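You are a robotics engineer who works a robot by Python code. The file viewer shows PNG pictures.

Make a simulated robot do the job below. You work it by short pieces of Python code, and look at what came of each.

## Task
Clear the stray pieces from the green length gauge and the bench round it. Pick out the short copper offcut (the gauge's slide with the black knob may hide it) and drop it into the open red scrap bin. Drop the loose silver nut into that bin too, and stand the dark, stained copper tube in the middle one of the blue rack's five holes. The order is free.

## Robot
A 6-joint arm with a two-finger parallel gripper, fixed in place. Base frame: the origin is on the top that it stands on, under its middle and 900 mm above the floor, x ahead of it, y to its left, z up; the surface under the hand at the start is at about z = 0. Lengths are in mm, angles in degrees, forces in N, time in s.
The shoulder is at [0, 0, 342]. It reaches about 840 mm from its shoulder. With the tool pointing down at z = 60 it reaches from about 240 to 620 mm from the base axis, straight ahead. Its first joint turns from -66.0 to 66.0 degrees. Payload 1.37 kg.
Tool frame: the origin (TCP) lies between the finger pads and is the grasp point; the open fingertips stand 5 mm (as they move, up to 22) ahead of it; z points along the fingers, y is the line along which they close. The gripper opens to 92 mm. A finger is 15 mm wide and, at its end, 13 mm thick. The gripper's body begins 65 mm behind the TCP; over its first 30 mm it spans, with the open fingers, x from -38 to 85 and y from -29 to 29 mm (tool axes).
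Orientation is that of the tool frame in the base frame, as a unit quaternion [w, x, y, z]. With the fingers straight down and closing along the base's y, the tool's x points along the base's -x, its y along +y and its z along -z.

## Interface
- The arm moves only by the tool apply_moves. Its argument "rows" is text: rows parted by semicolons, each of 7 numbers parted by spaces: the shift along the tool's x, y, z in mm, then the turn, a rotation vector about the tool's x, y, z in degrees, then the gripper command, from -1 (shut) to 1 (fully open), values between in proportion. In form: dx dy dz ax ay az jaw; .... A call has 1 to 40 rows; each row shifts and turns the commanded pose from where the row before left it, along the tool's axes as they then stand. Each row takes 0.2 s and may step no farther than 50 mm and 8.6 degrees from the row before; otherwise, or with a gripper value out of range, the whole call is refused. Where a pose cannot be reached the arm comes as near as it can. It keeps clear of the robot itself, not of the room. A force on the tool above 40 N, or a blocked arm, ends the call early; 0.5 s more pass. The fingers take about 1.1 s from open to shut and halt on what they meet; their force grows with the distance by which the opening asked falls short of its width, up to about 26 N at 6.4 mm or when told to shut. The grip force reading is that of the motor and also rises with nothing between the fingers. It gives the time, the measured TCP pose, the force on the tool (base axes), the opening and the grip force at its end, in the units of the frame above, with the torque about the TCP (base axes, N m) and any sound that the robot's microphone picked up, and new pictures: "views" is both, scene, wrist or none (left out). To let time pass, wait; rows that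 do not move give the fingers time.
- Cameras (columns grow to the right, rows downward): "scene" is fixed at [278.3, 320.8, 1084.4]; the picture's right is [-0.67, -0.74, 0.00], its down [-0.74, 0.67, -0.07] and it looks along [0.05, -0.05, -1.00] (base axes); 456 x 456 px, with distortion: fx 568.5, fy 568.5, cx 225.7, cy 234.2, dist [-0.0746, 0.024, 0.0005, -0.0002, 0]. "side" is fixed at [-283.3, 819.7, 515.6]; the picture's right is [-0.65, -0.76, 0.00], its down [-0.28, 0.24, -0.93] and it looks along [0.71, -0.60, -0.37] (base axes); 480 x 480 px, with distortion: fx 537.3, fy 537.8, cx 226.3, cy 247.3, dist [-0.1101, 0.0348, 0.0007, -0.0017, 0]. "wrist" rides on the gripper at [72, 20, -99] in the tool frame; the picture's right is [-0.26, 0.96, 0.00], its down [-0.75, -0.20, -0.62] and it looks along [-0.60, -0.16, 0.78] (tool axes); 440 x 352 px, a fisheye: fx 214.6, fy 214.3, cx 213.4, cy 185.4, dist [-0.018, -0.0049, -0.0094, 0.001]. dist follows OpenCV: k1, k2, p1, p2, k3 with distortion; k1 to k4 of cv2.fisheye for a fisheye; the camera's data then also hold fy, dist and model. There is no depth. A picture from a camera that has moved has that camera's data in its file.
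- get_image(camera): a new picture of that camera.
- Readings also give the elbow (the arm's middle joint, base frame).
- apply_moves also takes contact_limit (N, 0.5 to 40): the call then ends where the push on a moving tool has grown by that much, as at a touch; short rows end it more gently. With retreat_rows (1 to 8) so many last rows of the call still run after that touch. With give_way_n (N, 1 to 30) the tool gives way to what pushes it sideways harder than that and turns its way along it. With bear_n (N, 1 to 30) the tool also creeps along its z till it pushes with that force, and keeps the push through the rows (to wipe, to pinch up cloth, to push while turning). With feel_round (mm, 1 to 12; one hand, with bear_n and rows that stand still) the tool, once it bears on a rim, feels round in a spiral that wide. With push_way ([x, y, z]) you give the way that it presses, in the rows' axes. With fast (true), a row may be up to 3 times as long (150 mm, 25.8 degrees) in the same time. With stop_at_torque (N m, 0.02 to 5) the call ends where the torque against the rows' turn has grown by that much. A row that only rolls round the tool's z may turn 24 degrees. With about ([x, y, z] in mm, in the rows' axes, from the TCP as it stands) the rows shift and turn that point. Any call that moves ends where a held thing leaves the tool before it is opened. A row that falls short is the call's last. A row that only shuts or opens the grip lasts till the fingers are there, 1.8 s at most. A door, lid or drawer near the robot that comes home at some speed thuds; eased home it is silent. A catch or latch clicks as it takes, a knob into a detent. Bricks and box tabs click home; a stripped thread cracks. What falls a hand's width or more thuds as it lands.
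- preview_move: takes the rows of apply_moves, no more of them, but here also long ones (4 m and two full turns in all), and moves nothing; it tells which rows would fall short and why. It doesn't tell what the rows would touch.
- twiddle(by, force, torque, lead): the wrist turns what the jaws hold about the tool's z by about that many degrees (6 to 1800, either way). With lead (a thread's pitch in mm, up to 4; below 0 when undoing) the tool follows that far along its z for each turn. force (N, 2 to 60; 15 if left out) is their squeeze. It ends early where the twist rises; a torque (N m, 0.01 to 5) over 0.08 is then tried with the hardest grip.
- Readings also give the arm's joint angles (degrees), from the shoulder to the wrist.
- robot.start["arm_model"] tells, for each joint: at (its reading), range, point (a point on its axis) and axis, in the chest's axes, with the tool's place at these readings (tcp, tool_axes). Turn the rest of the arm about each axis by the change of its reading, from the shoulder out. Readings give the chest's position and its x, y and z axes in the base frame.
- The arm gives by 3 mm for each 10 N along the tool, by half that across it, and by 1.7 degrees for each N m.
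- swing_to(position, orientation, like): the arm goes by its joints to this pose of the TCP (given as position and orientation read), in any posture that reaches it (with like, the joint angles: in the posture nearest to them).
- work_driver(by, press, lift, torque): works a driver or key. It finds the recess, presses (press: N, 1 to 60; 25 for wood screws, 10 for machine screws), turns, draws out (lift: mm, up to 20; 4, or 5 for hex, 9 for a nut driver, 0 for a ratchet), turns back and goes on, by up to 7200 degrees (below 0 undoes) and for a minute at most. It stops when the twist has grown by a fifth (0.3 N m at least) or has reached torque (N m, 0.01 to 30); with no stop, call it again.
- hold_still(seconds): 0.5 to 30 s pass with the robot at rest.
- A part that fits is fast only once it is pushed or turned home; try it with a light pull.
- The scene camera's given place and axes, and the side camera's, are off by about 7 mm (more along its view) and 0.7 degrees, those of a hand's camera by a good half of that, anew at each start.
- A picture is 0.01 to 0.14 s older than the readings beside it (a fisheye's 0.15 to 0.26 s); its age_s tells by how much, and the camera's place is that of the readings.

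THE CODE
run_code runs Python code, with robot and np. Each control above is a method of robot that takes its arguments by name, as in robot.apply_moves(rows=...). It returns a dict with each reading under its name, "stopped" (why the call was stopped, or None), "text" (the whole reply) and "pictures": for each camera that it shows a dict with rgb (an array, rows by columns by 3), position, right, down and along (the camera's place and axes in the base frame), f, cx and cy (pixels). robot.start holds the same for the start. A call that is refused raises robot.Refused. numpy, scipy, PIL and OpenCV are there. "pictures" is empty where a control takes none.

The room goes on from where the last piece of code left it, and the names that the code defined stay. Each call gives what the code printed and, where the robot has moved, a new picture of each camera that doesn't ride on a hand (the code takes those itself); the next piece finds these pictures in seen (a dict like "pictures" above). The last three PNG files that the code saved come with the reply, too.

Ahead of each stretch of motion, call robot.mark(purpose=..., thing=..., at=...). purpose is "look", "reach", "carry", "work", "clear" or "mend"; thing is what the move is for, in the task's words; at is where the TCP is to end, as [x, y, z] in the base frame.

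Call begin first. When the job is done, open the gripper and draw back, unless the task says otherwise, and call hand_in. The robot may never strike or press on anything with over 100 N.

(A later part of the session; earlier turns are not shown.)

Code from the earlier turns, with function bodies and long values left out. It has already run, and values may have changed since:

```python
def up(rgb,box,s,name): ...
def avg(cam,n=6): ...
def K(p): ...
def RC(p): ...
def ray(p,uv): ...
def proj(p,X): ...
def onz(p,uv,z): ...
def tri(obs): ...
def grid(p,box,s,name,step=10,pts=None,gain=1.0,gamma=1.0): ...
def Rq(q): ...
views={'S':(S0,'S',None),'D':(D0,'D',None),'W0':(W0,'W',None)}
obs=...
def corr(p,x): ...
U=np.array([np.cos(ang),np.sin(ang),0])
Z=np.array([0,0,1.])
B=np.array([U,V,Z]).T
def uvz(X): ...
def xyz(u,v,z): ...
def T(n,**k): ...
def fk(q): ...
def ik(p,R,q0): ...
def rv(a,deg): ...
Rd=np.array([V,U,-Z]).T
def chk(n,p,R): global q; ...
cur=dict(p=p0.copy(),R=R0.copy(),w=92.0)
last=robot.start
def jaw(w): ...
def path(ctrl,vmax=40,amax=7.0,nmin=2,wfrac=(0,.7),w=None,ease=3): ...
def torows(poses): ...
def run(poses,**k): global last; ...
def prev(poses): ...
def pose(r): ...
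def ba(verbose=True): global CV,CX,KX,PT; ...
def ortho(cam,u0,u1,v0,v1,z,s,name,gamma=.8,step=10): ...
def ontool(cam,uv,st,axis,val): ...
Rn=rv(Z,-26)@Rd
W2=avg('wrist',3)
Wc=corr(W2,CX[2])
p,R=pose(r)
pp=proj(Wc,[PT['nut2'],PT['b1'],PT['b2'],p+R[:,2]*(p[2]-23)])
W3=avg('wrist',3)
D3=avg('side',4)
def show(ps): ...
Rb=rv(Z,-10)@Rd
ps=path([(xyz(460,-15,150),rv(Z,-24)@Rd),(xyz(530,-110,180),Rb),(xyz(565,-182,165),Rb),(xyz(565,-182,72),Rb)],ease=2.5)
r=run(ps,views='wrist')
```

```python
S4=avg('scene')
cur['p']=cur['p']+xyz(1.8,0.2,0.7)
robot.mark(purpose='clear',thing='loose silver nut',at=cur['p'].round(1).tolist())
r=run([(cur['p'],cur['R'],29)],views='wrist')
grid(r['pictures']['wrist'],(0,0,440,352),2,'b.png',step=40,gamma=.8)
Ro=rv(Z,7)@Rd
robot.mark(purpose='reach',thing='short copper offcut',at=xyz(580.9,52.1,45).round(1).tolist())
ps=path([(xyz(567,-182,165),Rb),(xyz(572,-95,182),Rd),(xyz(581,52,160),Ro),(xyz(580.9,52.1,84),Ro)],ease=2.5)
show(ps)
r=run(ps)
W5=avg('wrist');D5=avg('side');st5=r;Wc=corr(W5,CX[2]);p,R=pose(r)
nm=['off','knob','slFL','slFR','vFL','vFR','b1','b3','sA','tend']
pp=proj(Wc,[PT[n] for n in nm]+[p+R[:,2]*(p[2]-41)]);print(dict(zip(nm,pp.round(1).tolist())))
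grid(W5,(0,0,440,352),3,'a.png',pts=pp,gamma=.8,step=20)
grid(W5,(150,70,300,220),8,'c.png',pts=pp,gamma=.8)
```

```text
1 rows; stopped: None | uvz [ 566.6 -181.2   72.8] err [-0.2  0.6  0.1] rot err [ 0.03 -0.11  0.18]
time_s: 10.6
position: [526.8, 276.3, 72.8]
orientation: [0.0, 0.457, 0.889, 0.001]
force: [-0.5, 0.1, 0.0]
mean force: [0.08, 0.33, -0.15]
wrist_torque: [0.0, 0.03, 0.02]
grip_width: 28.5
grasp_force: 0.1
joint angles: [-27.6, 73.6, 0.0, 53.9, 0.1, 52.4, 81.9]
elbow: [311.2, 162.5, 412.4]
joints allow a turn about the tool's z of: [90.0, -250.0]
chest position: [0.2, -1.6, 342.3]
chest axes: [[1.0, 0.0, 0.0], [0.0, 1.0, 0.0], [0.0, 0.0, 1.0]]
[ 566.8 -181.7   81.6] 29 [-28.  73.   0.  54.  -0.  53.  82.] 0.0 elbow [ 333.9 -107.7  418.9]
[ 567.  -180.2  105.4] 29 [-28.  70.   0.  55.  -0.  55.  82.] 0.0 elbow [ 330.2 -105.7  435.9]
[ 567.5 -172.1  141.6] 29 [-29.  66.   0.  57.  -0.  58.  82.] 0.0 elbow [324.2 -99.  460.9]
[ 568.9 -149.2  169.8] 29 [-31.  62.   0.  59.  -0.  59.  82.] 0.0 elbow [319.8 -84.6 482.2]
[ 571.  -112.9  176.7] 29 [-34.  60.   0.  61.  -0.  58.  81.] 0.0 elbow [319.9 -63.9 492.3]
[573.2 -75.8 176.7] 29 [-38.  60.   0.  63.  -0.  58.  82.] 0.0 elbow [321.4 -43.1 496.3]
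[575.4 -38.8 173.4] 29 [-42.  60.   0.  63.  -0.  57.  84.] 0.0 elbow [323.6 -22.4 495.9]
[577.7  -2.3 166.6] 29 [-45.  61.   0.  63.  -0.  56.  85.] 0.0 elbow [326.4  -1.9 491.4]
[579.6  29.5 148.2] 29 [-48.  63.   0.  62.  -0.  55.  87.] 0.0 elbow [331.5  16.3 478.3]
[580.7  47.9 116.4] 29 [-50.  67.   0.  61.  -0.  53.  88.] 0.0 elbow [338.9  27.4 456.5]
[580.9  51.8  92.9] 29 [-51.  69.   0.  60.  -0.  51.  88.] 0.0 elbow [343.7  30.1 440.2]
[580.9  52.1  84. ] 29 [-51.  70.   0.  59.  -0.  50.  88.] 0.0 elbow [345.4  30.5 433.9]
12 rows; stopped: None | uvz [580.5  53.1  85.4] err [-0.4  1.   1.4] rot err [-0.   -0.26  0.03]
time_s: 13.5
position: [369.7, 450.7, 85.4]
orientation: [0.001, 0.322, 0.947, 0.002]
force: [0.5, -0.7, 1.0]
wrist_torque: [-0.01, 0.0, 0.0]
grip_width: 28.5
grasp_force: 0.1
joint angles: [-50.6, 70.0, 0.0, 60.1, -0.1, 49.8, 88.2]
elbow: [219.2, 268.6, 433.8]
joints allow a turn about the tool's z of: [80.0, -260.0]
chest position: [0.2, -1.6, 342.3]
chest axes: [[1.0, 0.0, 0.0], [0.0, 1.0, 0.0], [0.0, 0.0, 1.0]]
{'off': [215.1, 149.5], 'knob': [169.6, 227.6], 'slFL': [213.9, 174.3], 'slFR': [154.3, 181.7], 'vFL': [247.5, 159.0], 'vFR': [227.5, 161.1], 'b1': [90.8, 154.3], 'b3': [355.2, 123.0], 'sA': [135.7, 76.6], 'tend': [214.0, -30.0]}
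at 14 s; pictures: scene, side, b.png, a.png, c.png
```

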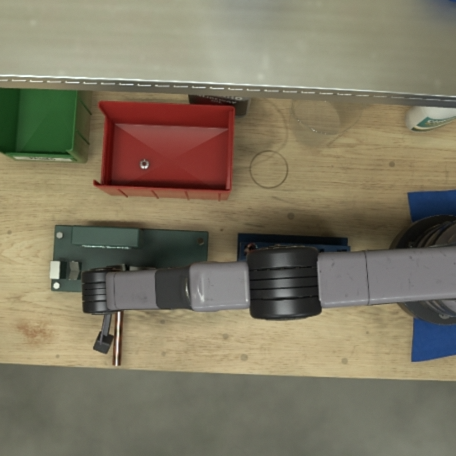

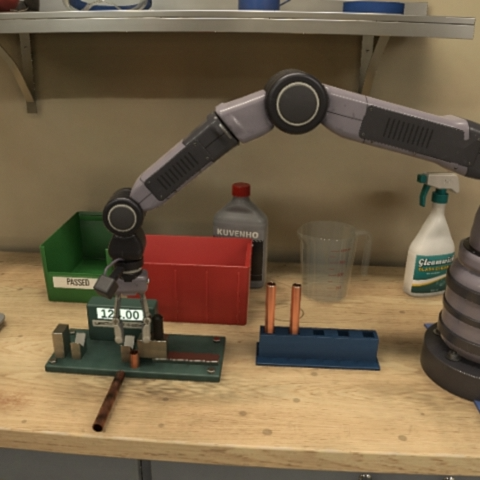

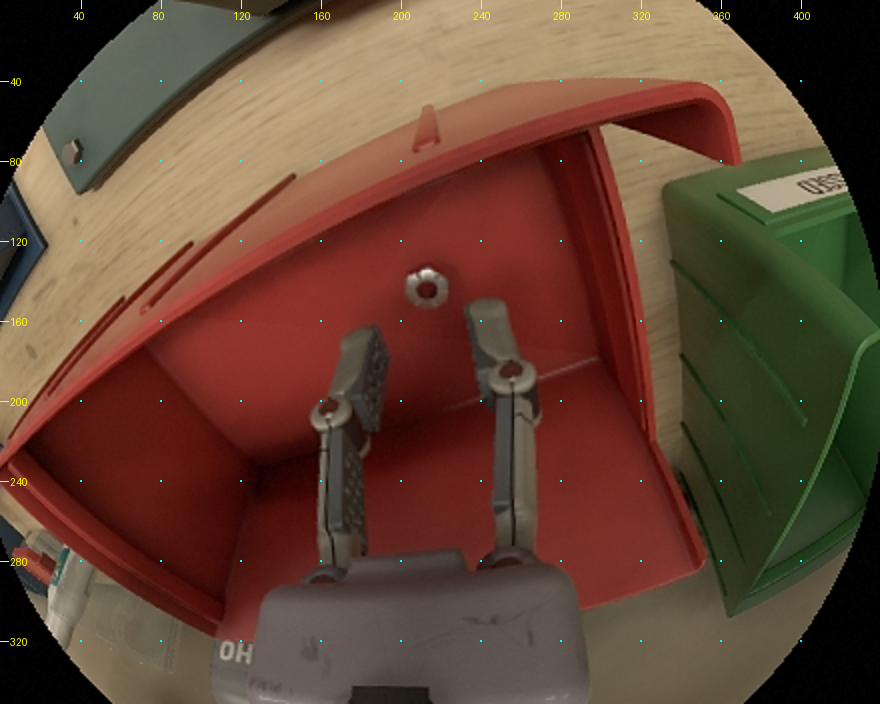

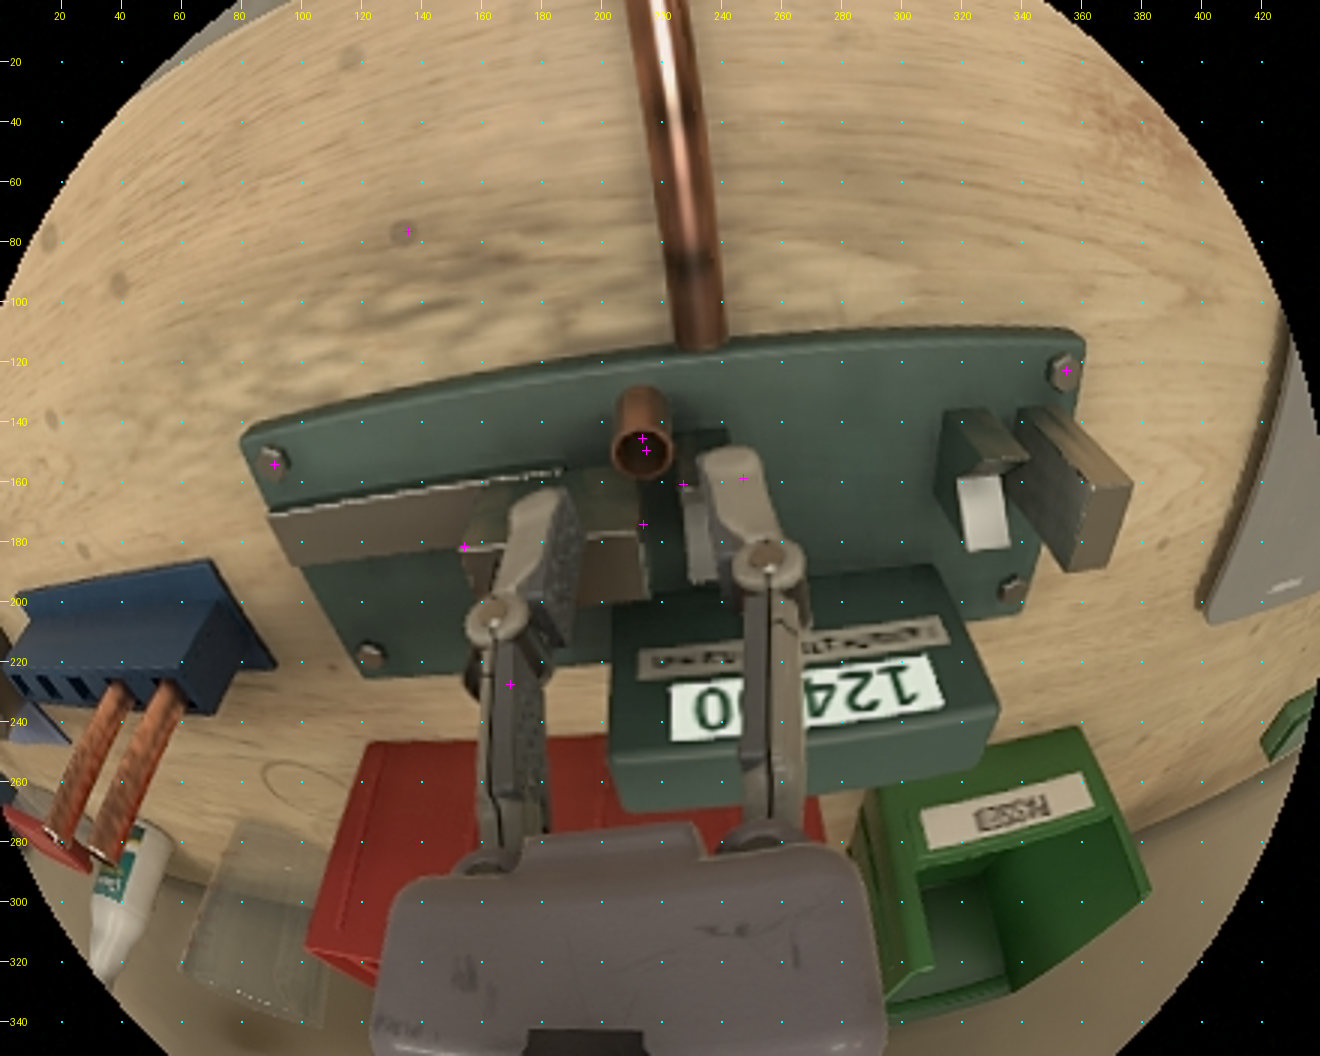

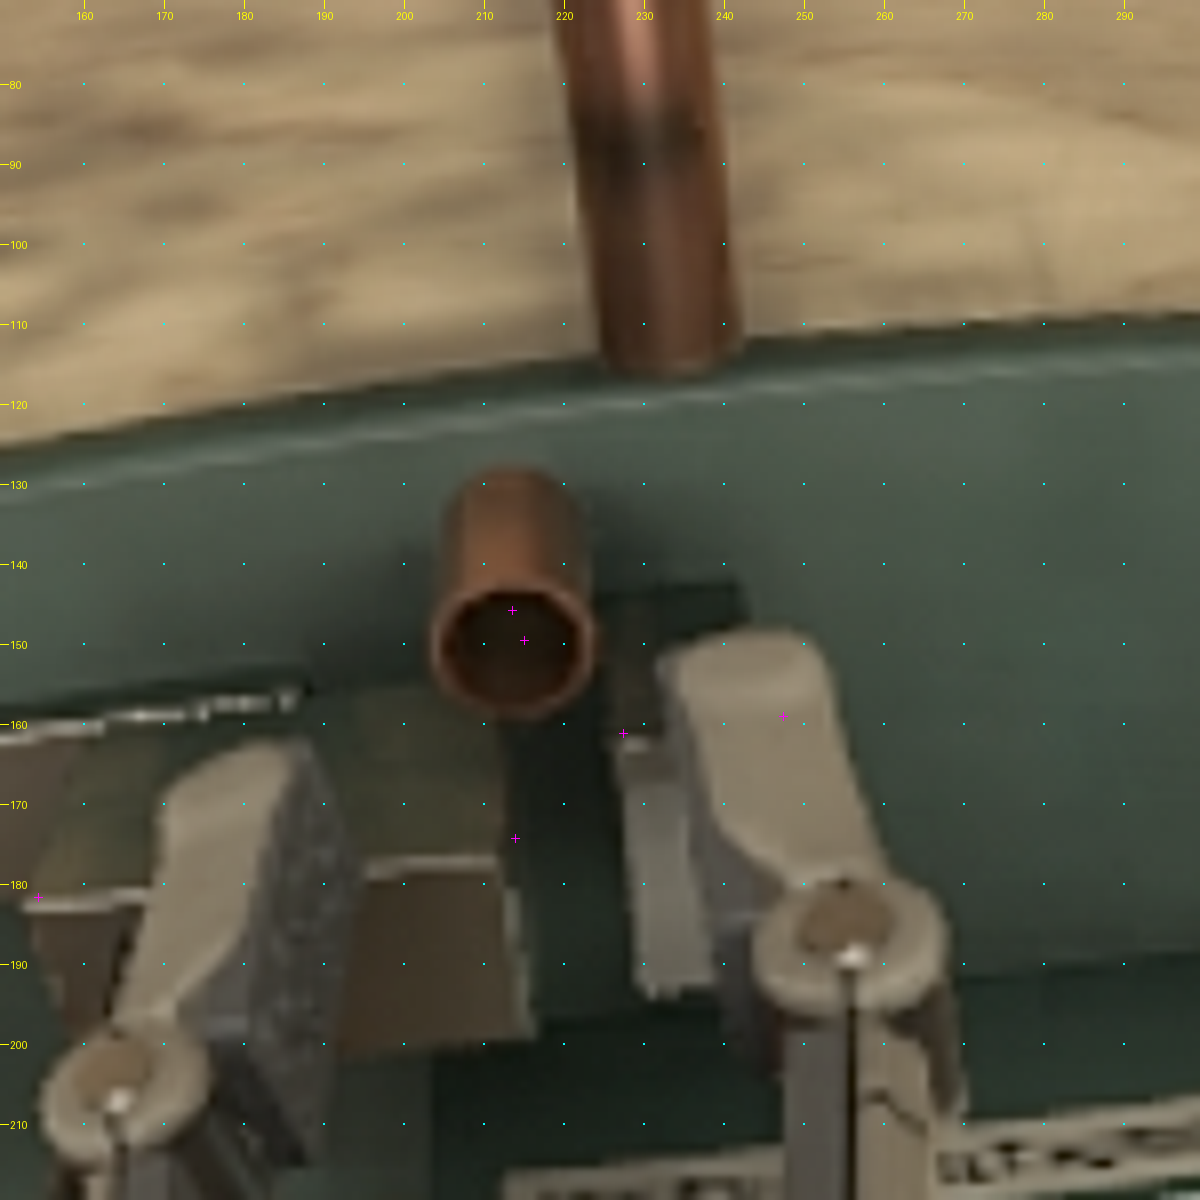

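```python
print(uvz(onz(Wc,(213.6,150.7),41.3)))
r=run(path([(xyz(581.1,50.7,44.5),Ro)],vmax=10,ease=0),contact_limit=4,views='wrist')
w=r['pictures']['wrist'];p,R=pose(r)
grid(w,(130,100,300,230),6,'a.png',gamma=.8,pts=proj(corr(w,CX[2]),[PT['off']]))
if not r['stopped']:
    r=run([(cur['p'],cur['R'],4)],views='wrist')
    grid(r['pictures']['wrist'],(130,100,300,230),6,'b.png',gamma=.8)
grid(avg('side',4),(100,305,175,380),12,'c.png',gamma=.8)
```

```text
[580.2  48.9  41.3]
4 rows; stopped: None | uvz [580.4  50.5  45.4] err [-0.7 -0.2  0.9] rot err [-0.   -0.26  0.03]
time_s: 15.5
position: [371.5, 448.8, 45.4]
orientation: [0.001, 0.322, 0.947, 0.002]
force: [-0.2, -0.2, -0.8]
wrist_torque: [-0.03, 0.01, 0.02]
grip_width: 28.5
grasp_force: 0.1
joint angles: [-50.4, 74.7, 0.0, 57.7, -0.1, 47.4, 88.0]
elbow: [225.8, 273.8, 407.8]
joints allow a turn about the tool's z of: [80.0, -260.0]
chest position: [0.2, -1.6, 342.3]
chest axes: [[1.0, 0.0, 0.0], [0.0, 1.0, 0.0], [0.0, 0.0, 1.0]]
1 rows; stopped: None | uvz [582.1  52.1  44.8] err [1.  1.4 0.3] rot err [-0.   -0.26  0.03]
time_s: 16.3
position: [371.5, 451.1, 44.8]
orientation: [0.001, 0.322, 0.947, 0.002]
force: [-0.2, -0.2, -0.2]
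mean force: [0.06, 0.05, 0.27]
wrist_torque: [-0.01, 0.0, 0.0]
grip_width: 15.7
grasp_force: 25.7
joint angles: [-50.5, 74.8, 0.0, 57.8, -0.1, 47.3, 88.0]
elbow: [225.8, 273.8, 407.8]
joints allow a turn about the tool's z of: [80.0, -260.0]
chest position: [0.2, -1.6, 342.3]
chest axes: [[1.0, 0.0, 0.0], [0.0, 1.0, 0.0], [0.0, 0.0, 1.0]]
at 16 s; pictures: scene, side, a.png, b.png, c.png
```

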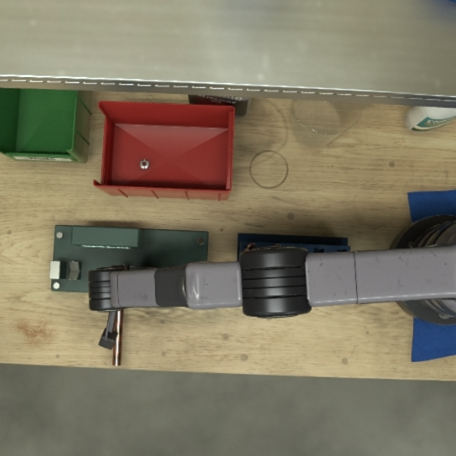

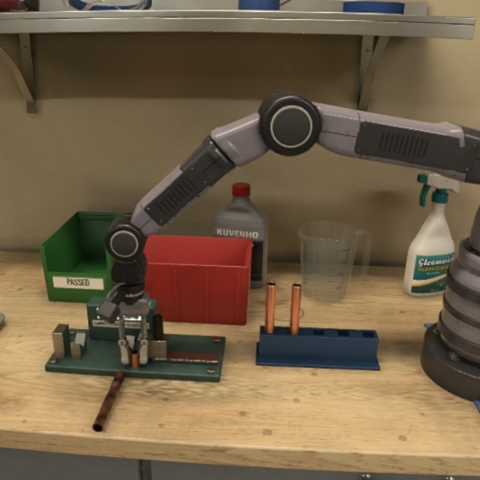

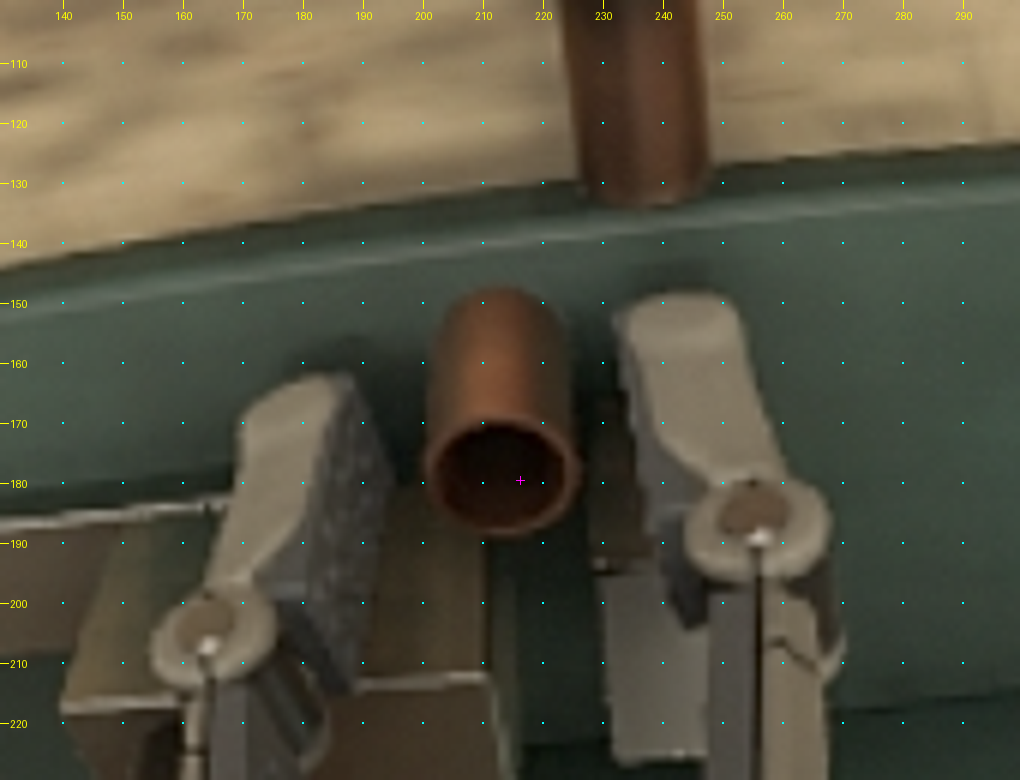

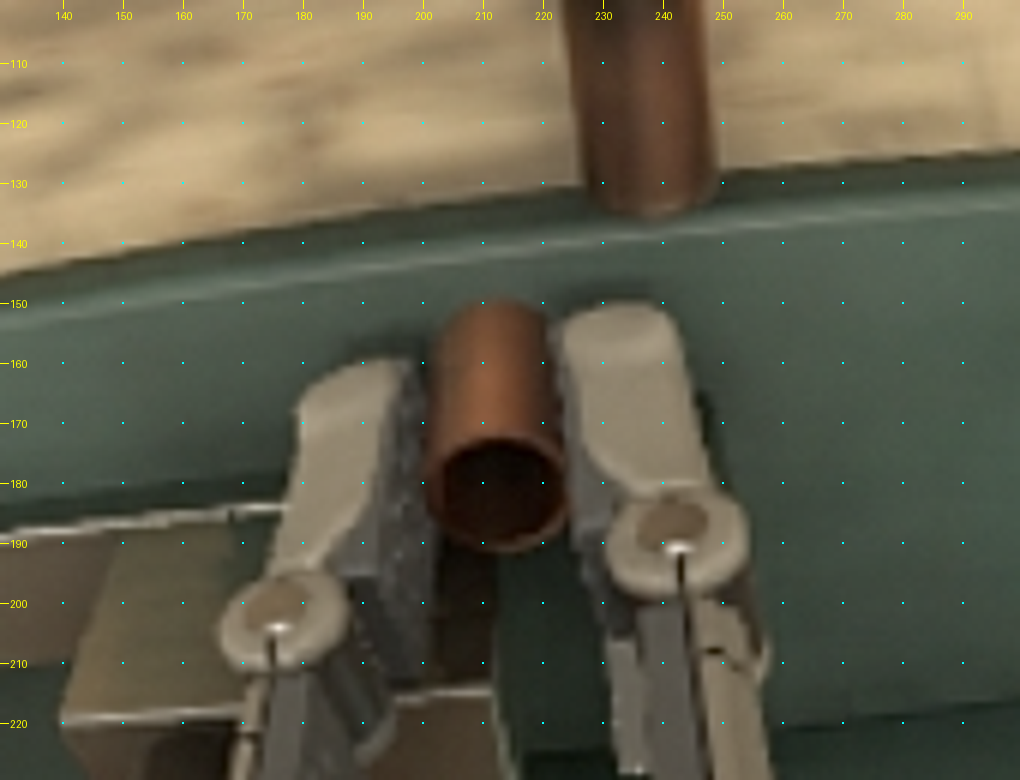

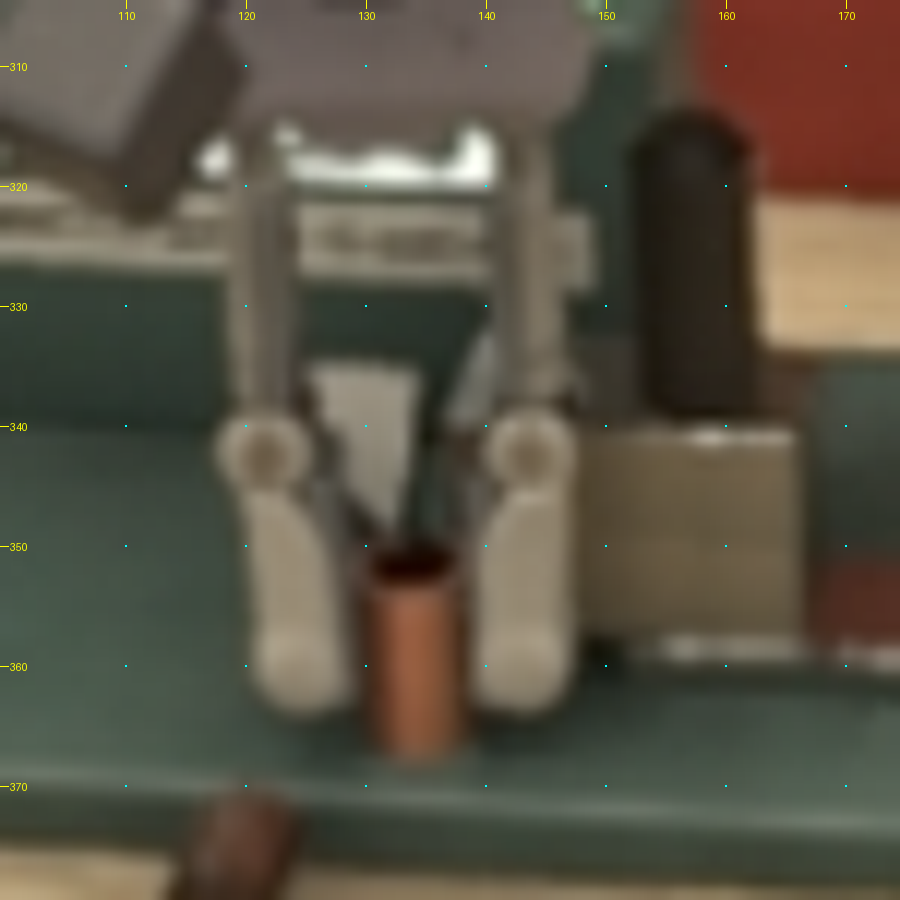

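```python
Rb2=rv(Z,0)@Rd
ps=path([(xyz(581,56,165),Ro),(xyz(568,-80,190),Rb2),(xyz(552,-172,182),Rb2),(xyz(540,-174,74),Rb2)],ease=2.5)
show(ps);prev(ps)
robot.mark(purpose='carry',thing='short copper offcut',at=xyz(540,-174,74).round(1).tolist())
r=run(ps,views='wrist')
grid(r['pictures']['wrist'],(0,0,440,352),2,'a.png',step=40,gamma=.8)
S6=avg('scene');D6=avg('side')
grid(S6,(80,250,170,380),8,'b.png')
grid(S6,(230,220,360,285),10,'c.png',gamma=.7)
```

```text
[581.1  51.   53.7] 4 [-51.  74.   0.  57.  -0.  49.  88.] 0.0 elbow [350.7  30.3 411.1]
[580.9  50.6  78.1] 4 [-50.  71.   0.  59.  -0.  50.  88.] 0.0 elbow [346.5  29.7 429.8]
[580.2  45.4 115.9] 4 [-50.  67.   0.  61.  -0.  53.  88.] 0.0 elbow [338.9  26.  456.9]
[578.6  30.3 150.7] 4 [-49.  63.   0.  62.  -0.  55.  87.] 0.0 elbow [330.5  16.8 480.7]
[575.7   0.9 173.9] 4 [-46.  60.   0.  64.  -0.  57.  86.] 0.0 elbow [323.7  -0.1 497.1]
[572.1 -36.3 181.5] 4 [-42.  58.   0.  65.  -0.  57.  84.] 0.0 elbow [319.9 -20.9 503.7]
[567.7 -74.  185.8] 4 [-38.  58.   0.  65.  -0.  57.  82.] 0.0 elbow [316.4 -41.9 506.6]
[ 562.4 -111.7  186.8] 4 [-34.  58.   0.  64.  -0.  58.  79.] 0.0 elbow [313.2 -62.9 506.3]
[ 555.6 -147.   176.9] 4 [-31.  59.   0.  64.  -0.  57.  75.] 0.0 elbow [311.7 -83.2 500.1]
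[ 549.1 -165.2  144.5] 4 [-29.  62.   0.  65.  -0.  53.  73.] 0.0 elbow [316.  -95.7 483.7]
[ 543.9 -172.1  107.3] 4 [-28.  65.   0.  66.  -0.  49.  73.] 0.0 elbow [ 322.2 -102.6  463.3]
[ 541.  -173.7   83.1] 4 [-28.  68.   0.  66.  -0.  47.  72.] 0.0 elbow [ 326.4 -105.5  448.9]
[ 540. -174.   74.] 4 [-28.  69.   0.  66.  -0.  46.  72.] 0.0 elbow [ 327.9 -106.3  443.1]
every row is in reach
13 rows; stopped: None | uvz [ 539.3 -172.3   75.5] err [-0.7  1.7  1.5] rot err [-0.27 -0.24  0.18]
time_s: 19.2
position: [501.3, 263.1, 75.5]
orientation: [0.003, 0.378, 0.926, 0.001]
force: [-0.2, -0.6, -0.4]
wrist_torque: [0.03, 0.01, 0.0]
grip_width: 15.7
grasp_force: 26.0
joint angles: [-27.7, 68.3, 0.0, 66.7, -0.3, 44.7, 72.3]
elbow: [306.0, 160.7, 445.3]
joints allow a turn about the tool's z of: [100.0, -240.0]
chest position: [0.2, -1.6, 342.3]
chest axes: [[1.0, 0.0, 0.0], [0.0, 1.0, 0.0], [0.0, 0.0, 1.0]]
at 19 s; pictures: scene, side, a.png, b.png, c.png
```

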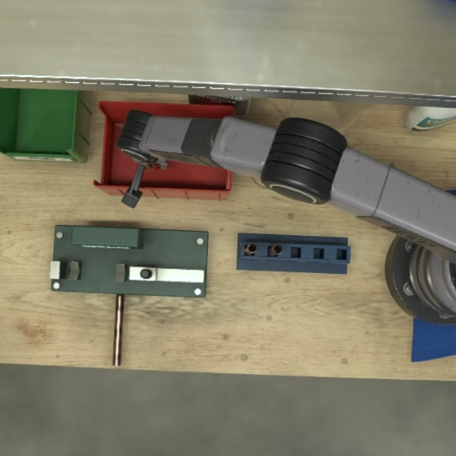

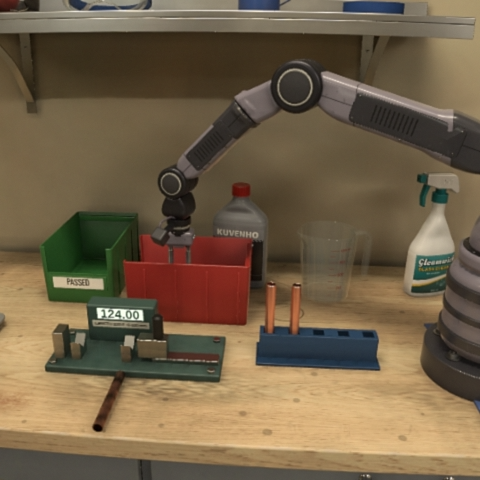

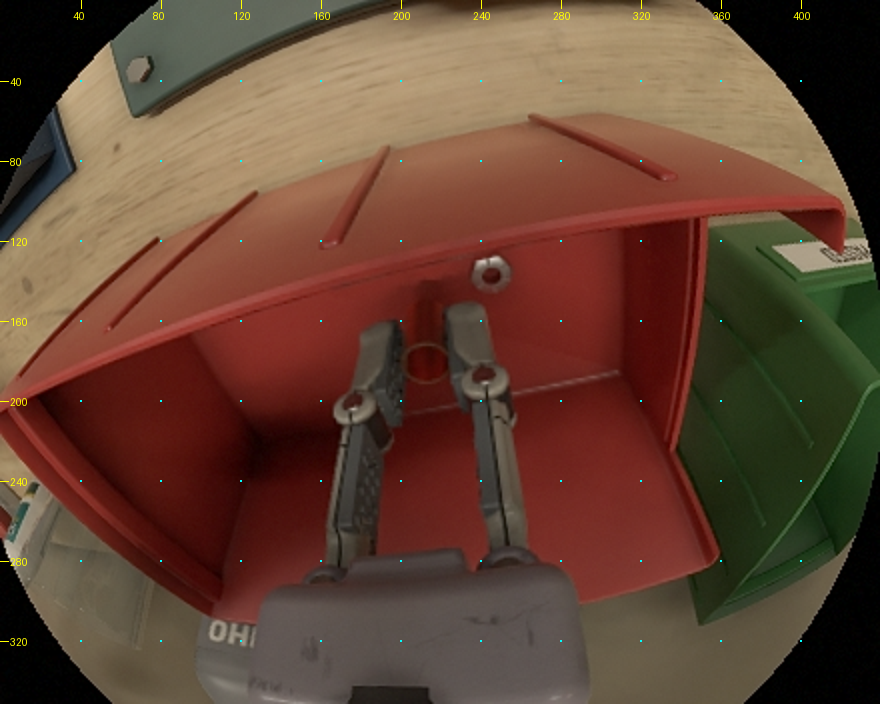

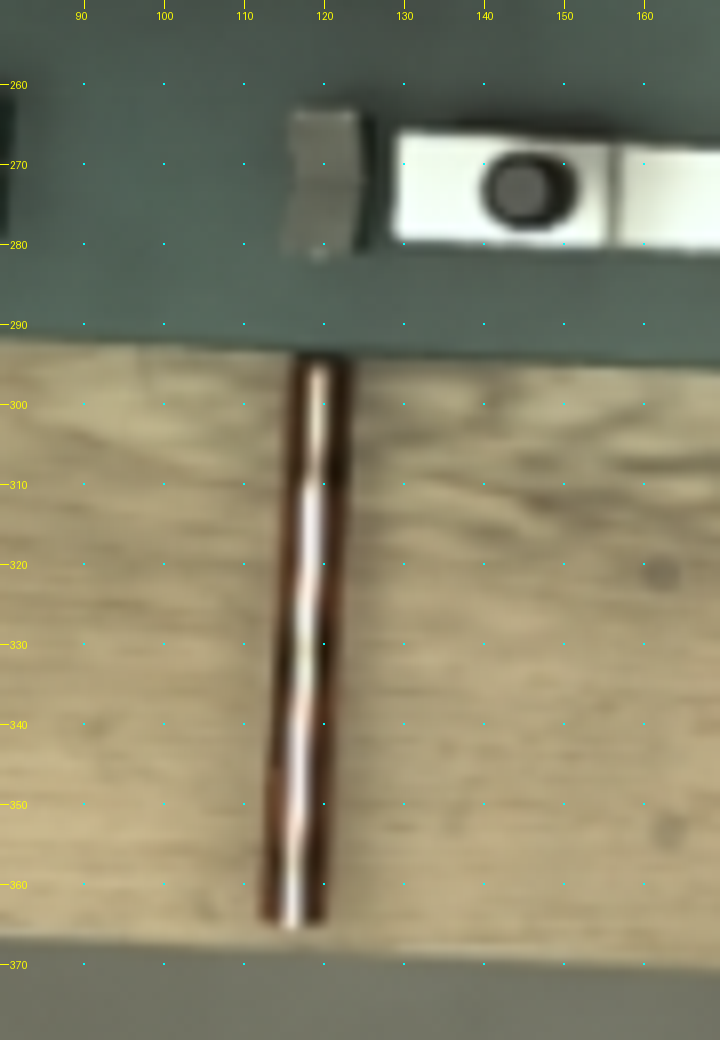

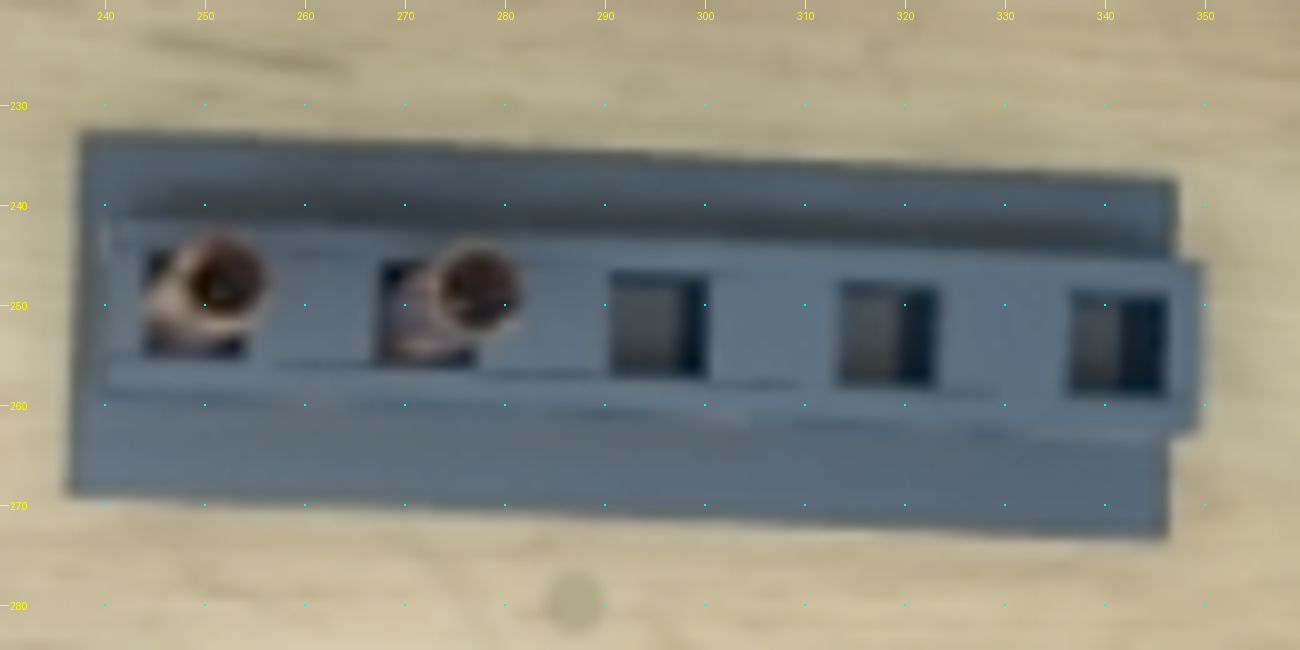

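```python
views['W5']=(W5,'W',None)
for n,uv in dict(off=(213.6,150.7),b1=(89.6,154.2),b3=(354.5,123.8),b2=(123,218.6),b4=(337.3,196.3),sA=(133.8,77.3),sB=(116.2,18.8),sC=(39.3,94.8),sD=(15.8,80)).items(): obs[n]['W5']=uv
obs['h3']['S']=(295.4,252.0);obs['h4']['S']=(318.3,253.0);obs['h5']['S']=(341.3,253.9);obs['sF']['S']=(287,279.7)
ba(False)
for n in ['h3','h4','h5','t1','t2','off','tend','b1','b3','sA']: print(n,uvz(PT[n]))
S,D=CV['S'],CV['D']
print('tube',[uvz(onz(S,uv,8)) for uv in [(119.7,293.7),(116,365.2)]],[uvz(onz(CV['W5'],uv,8)) for uv in [(233.2,110),(228.8,70),(218.3,2)]])
for th in (32,35):
  for yaw in (-35,-31,-28):
    Rt=rv(U,th)@Rd;Ri=rv(Z,yaw)@rv(U,th-90)@Rd
    G=xyz(601.2,84,8)-17*Rt[:,2];H=PT['h3']*[1,1,0]-17*Ri[:,2]
    print(th,yaw)
    prev([(xyz(545,-172,180),Rb2,30),(G+[0,0,100],Rt,30),(G,Rt,30),(G+[0,0,120],Rt,4),(H+[0,0,190],Ri,4),(H+[0,0,150],Ri,4),(H+[0,0,117],Ri,4)])
```

```text
[[-1.13  1.26  7.19  0.19  1.15  0.12]
 [ 4.23  0.21  0.79  0.22  0.04 -0.56]
 [-0.46 -2.17 -4.81 -0.31  0.01 -0.16]] [-0.23  0.01 -0.06  0.   -0.1   0.07 -0.28 -0.   -0.05 -0.02  0.03 -0.07  0.41 -0.26  0.08  0.01  0.05  0.01] [  7.8  55.3 -37.4  27.6 -19.4] cost 51.2134752445799 knuckle res [ 0.4 -0.6  0.8  0.5  0.7  0.8  0.4 -1.3 -0.4  0.4 -0.5  0.1 -0.6  0.4 -0.3  1.1]
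h3 [279.8 -24.2  50.2]
h4 [237.9 -24.3  49.7]
h5 [195.7 -24.3  49.5]
t1 [364.1 -24.5 136.5]
t2 [322.2 -24.9 136.1]
off [580.7  49.3  40.8]
tend [600.5 197.    8.8]
b1 [455.2  54.2  18.6]
b3 [718.8  53.6  18. ]
sA [519.3 113.1   0.2]
tube [array([600.6,  64.9,   8. ]), array([600.9, 197.5,   8. ])] [array([600.6,  68.9,   8. ]), array([600.9, 104.7,   8. ]), array([600.5, 164.6,   8. ])]
32 -35
every row is in reach
32 -31
would fall short: row 5, 6, 7 (row 5: joint 1 at its end (1 is at the shoulder); short by 16.0 mm and 5.0 degrees; no clear posture reaches the last pose from here; it does with the tool turned by [-2.0, 8.0, -13.0] degrees about the base axes)
32 -28
would fall short: row 5, 6, 7 (row 5: joint 1 at its end (1 is at the shoulder); short by 30.0 mm and 9.0 degrees; no clear posture reaches the last pose from here; it does with the tool turned by [-2.0, 8.0, -13.0] degrees about the base axes)
35 -35
every row is in reach
35 -31
would fall short: row 7 (row 7: joint 1, 6 at its end (1 is at the shoulder); short by 11.0 mm and 0.0 degrees; no clear posture reaches the last pose from here; it does with the tool turned by [-2.0, 8.0, -12.0] degrees about the base axes)
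35 -28
would fall short: row 5, 6, 7 (row 5: joint 1 at its end (1 is at the shoulder); short by 20.0 mm and 6.0 degrees; no clear posture reaches the last pose from here; it does with the tool turned by [-3.0, 8.0, -12.0] degrees about the base axes)
at 19 s; pictures: scene, side
```

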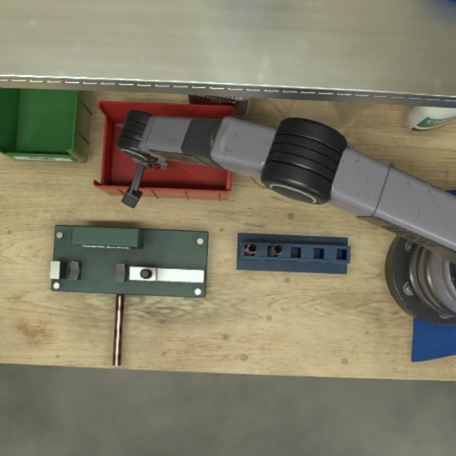

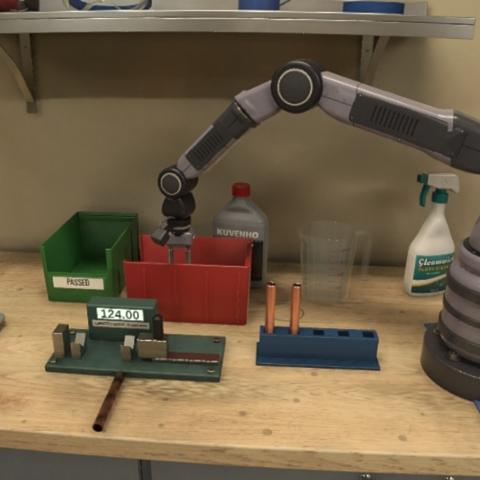

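```python
def boxpts(x0,x1,y0,y1,z0,z1,s=3):
    g=np.meshgrid(*[np.linspace(a,b,max(2,int(abs(b-a)/s)+1)) for a,b in((x0,x1),(y0,y1),(z0,z1))]);return np.c_[g[0].ravel(),g[1].ravel(),g[2].ravel()]
def cylpts(r,z0,z1):
    a,z=np.meshgrid(np.linspace(0,6.283,24),np.linspace(z0,z1,12));return np.c_[r*np.cos(a).ravel(),r*np.sin(a).ravel(),z.ravel()]
def gmodel(w):
    h=w/2;m={}
    for s in(1,-1):
        m['fing%d'%s]=boxpts(-7.5,7.5,s*h,s*(h+13),-14,21,1.5)
        k=cylpts(6,-8,8);m['kn%d'%s]=np.c_[k[:,2],s*(h+9.8)+k[:,0],-19+k[:,1]]
        m['link%d'%s]=boxpts(-8,8,s*10,s*(h+14),-70,-19)
    m['body']=boxpts(-20,20,-29,29,-100,-66);m['bit']=boxpts(-38,-18,-22,22,-103,-72)
    m['fl']=cylpts(23,-126,-100);m['wr']=cylpts(32,-165,-126);m['wj']=cylpts(42,-225,-165)
    m['cam']=boxpts(60,102,2,44,-130,-85)
    return m
OB=dict(vblock=(589,606,8,41.5,0,47),slide=(530,579,13,37,0,56),knob=(536,556,15,34,0,94),disp=(561,682,-55,-22,0,85),plate=(441,730,-58,64,0,14),stop=(702,720,8,41,0,63),binf=(404,638,-129,-120,0,125),rack=(180,379,-40,-9,0,50))
def clear(p,R,w,n=4):
    out=[]
    for k,m in gmodel(w).items():
        X=(m@R.T+p)@B
        for o,b in OB.items():
            lo=np.array(b[0::2]);hi=np.array(b[1::2]);out.append((round(float(np.linalg.norm(np.maximum(0,np.maximum(lo-X,X-hi)),axis=1).min()),1),k,o))
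        for t in('t1','t2'):
            c=PT[t]@B;out.append((round(float(np.hypot(np.maximum(0,np.linalg.norm(X[:,:2]-c[:2],axis=1)-8),np.maximum(0,X[:,2]-c[2])).min()),1),k,t))
    return sorted(out)[:n]
TH=34;Rt=rv(U,TH)@Rd;G=xyz(600.7,84,8)-17.3*Rt[:,2];print(uvz(G),clear(G,Rt,30))
for yaw in(-36,-34):
    Ri=rv(Z,yaw)@rv(U,TH-90)@Rd;H=PT['h3']*[1,1,0]-17.3*Ri[:,2]+[0,0,117]
    for w in(16,21): print(yaw,w,clear(H,Ri,w))
    q=np.array([-61,55,0,110,-30,70,165.]);chk('ins',H,Ri)
robot.mark(purpose='clear',thing='short copper offcut',at=cur['p'].round(1).tolist())
r=run([(cur['p'],cur['R'],32)],views='wrist')
grid(r['pictures']['wrist'],(0,0,440,352),2,'b.png',step=40,gamma=.8)
ps=path([(xyz(550,-172,172),Rb2),(xyz(570,-80,186),rv(U,5)@Rd),(xyz(600.7,84,150),rv(U,30)@Rd),(G+xyz(0,2,32),Rt)],ease=2.5)
show(ps);print([clear(*x,n=1) for x in ps]);prev(ps)
```

```text
[600.7  74.3  22.3] [(4.1, 'link-1', 'slide'), (5.6, 'link-1', 'vblock'), (5.7, 'fing-1', 'plate'), (5.7, 'fing1', 'plate')]
-36 16 [(3.9, 'kn1', 't2'), (5.7, 'fing1', 't2'), (6.2, 'link1', 't2'), (34.7, 'fing-1', 't2')]
-36 21 [(1.7, 'kn1', 't2'), (3.2, 'fing1', 't2'), (4.2, 'link1', 't2'), (36.1, 'link1', 't1')]
ins [-62.4  58.    0.  111.1 -32.9  64.9 172. ] 2.64 elbow [305.   92.3 506.5] wrist [384.6 116.6 235.7]
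-34 16 [(5.1, 'kn1', 't2'), (6.6, 'fing1', 't2'), (7.3, 'link1', 't2'), (35.6, 'fing-1', 't2')]
-34 21 [(2.9, 'kn1', 't2'), (4.1, 'fing1', 't2'), (5.2, 'link1', 't2'), (37.4, 'kn1', 't1')]
ins [-63.1  57.8   0.  111.9 -34.2  64.3 172. ] 3.14 elbow [303.5  95.7 507.5] wrist [380.1 120.  235.9]
1 rows; stopped: None | uvz [ 539.3 -172.4   75.5] err [-0.7  1.6  1.5] rot err [ 0.24 -0.27  0.18]
time_s: 20.0
position: [501.4, 263.0, 75.5]
orientation: [-0.001, 0.378, 0.926, 0.003]
force: [-0.3, 0.0, 0.1]
mean force: [0.02, 0.61, -0.29]
wrist_torque: [-0.01, 0.0, -0.04]
grip_width: 31.7
grasp_force: 0.0
joint angles: [-27.5, 68.4, 0.0, 66.5, 0.4, 45.0, 71.6]
elbow: [306.0, 157.9, 447.3]
joints allow a turn about the tool's z of: [100.0, -240.0]
chest position: [0.2, -1.6, 342.3]
chest axes: [[1.0, 0.0, 0.0], [0.0, 1.0, 0.0], [0.0, 0.0, 1.0]]
[ 540.9 -173.7   83.1] 32 [-28.  68.   0.  66.   0.  46.  72.] 0.0 elbow [ 326.4 -105.5  448.9]
[ 543.7 -171.7  107.3] 32 [-28.  65.   0.  66.   0.  49.  73.] 0.0 elbow [ 322.2 -102.6  463.5]
[ 549.  -163.2  144. ] 32 [-29.  62.   0.  65.   1.  53.  73.] 0.0 elbow [316.1 -95.7 483.5]
[ 556.4 -141.2  173.5] 32 [-31.  60.   0.  64.   2.  57.  74.] 0.0 elbow [313.  -83.3 497.5]
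[ 564.4 -105.1  180.8] 32 [-34.  59.   0.  63.   5.  58.  76.] 0.0 elbow [315.7 -67.  499.7]
[572.  -67.8 179.5] 32 [-36.  60.   0.  62.   9.  60.  76.] 0.0 elbow [320.4 -53.5 495.2]
[579.2 -30.6 174.4] 32 [-38.  61.   0.  60.  15.  60.  75.] 0.0 elbow [326.  -41.9 486.6]
[586.1   6.1 167. ] 32 [-40.  64.   0.  58.  21.  61.  74.] 0.0 elbow [332.1 -31.4 474.6]
[592.7  40.4 152.1] 32 [-42.  67.   0.  56.  27.  62.  73.] 0.0 elbow [339.6 -22.2 456. ]
[597.7  65.4 124.2] 32 [-43.  71.   0.  53.  33.  62.  70.] 0.0 elbow [348.1 -16.9 427.8]
[600.1  76.   87.9] 32 [-43.  77.   0.  49.  37.  61.  67.] 0.0 elbow [354.8 -16.7 393.2]
[600.7  76.9  63.5] 32 [-43.  81.   0.  46.  39.  61.  66.] 0.0 elbow [357.3 -18.7 369.5]
[600.7  76.3  54.3] 32 [-42.  82.   0.  45.  39.  62.  65.] 0.0 elbow [357.8 -19.7 360.3]
[[(34.5, 'body', 'binf')], [(34.8, 'kn-1', 'binf')], [(26.5, 'fing-1', 'binf')], [(28.0, 'fing-1', 'binf')], [(35.5, 'fing-1', 'binf')], [(57.8, 'fing-1', 'binf')], [(67.3, 'fing-1', 'disp')], [(51.6, 'fing-1', 'knob')], [(37.6, 'fing-1', 'knob')], [(36.8, 'fing-1', 'knob')], [(28.1, 'link-1', 'knob')], [(18.2, 'link-1', 'knob')], [(15.6, 'link-1', 'knob')]]
every row is in reach
at 20 s; pictures: scene, side, b.png
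```

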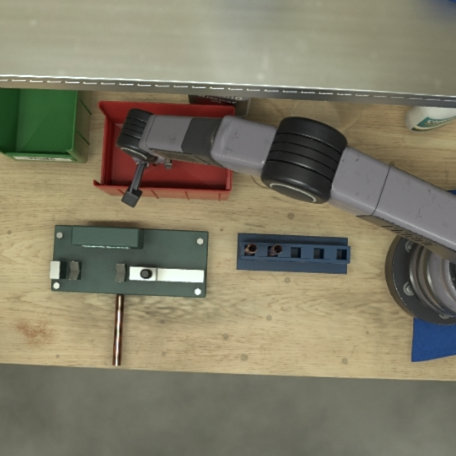

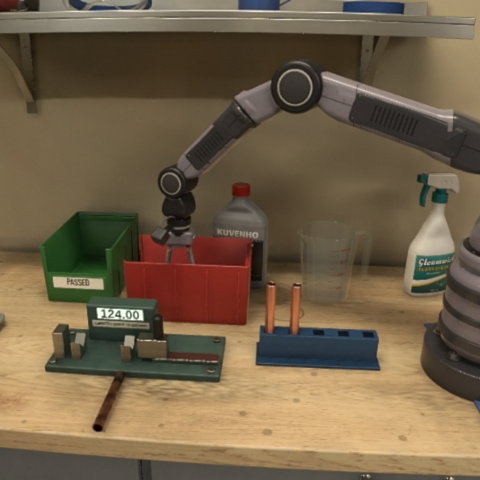

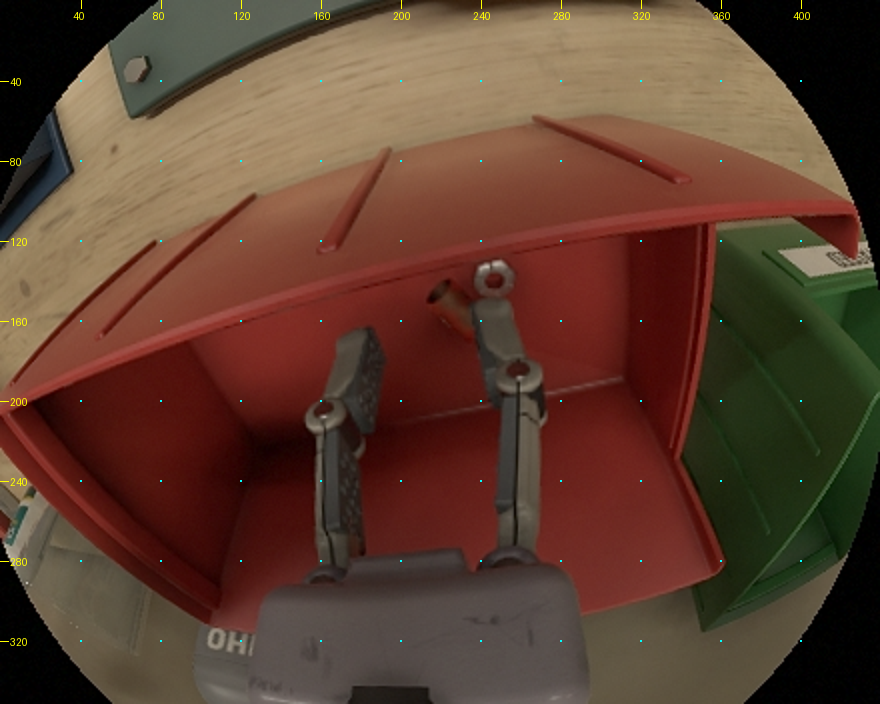

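```python
G=xyz(600.7,86.5,8)-17.3*Rt[:,2];print(uvz(G),clear(G,Rt,32,8))
ps=path([(xyz(550,-172,172),Rb2),(xyz(570,-80,186),rv(U,5)@Rd),(xyz(600.7,86,150),rv(U,30)@Rd),(G+xyz(0,1,27),Rt)],ease=2.5)
robot.mark(purpose='reach',thing='dark, stained copper tube',at=G.round(1).tolist())
r=run(ps)
W7=avg('wrist');D7=avg('side');S7=avg('scene');st7=r;Wc=corr(W7,CX[2]);p,R=pose(r)
nm=['knob','slFL','slFR','vFL','vFR','b1','b3','sA','sB','sC','sD','sI','tend']
pp=proj(Wc,[PT[n] for n in nm]+[xyz(600.7,v,8) for v in (65,86.5,120,160)]);print(dict(zip(nm,pp.round(1).tolist())))
grid(W7,(0,0,440,352),3,'a.png',pts=pp,gamma=.8,step=20)
grid(D7,(60,270,190,440),6,'b.png',gamma=.8)
```

```text
[600.7  76.8  22.3] [(6.3, 'link-1', 'slide'), (7.5, 'link-1', 'vblock'), (7.8, 'fing-1', 'plate'), (7.8, 'fing1', 'plate'), (8.4, 'bit', 'slide'), (8.9, 'link1', 'vblock'), (9.8, 'bit', 'disp'), (9.9, 'body', 'slide')]
13 rows; stopped: None | uvz [600.8  77.7  49.3] err [ 0.1 -0.1 -0. ] rot err [-0.27  0.02  0.41]
time_s: 23.0
position: [366.4, 482.4, 49.3]
orientation: [-0.269, 0.36, 0.887, 0.109]
force: [0.5, -0.5, 0.6]
wrist_torque: [-0.01, 0.0, 0.0]
grip_width: 31.7
grasp_force: 0.1
joint angles: [-42.5, 82.6, 0.0, 44.8, 39.4, 61.1, 64.7]
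elbow: [266.5, 243.7, 359.4]
joints allow a turn about the tool's z of: [100.0, -230.0]
chest position: [0.2, -1.6, 342.3]
chest axes: [[1.0, 0.0, 0.0], [0.0, 1.0, 0.0], [0.0, 0.0, 1.0]]
{'knob': [126.4, 302.1], 'slFL': [191.0, 252.3], 'slFR': [128.8, 258.2], 'vFL': [232.5, 234.9], 'vFR': [209.2, 238.8], 'b1': [83.9, 230.2], 'b3': [365.0, 178.2], 'sA': [128.9, 157.1], 'sB': [116.8, 100.2], 'sC': [51.3, 164.8], 'sD': [34.8, 145.1], 'sI': [312.8, 41.7], 'tend': [191.7, 46.7]}
at 23 s; pictures: scene, side, a.png, b.png
```

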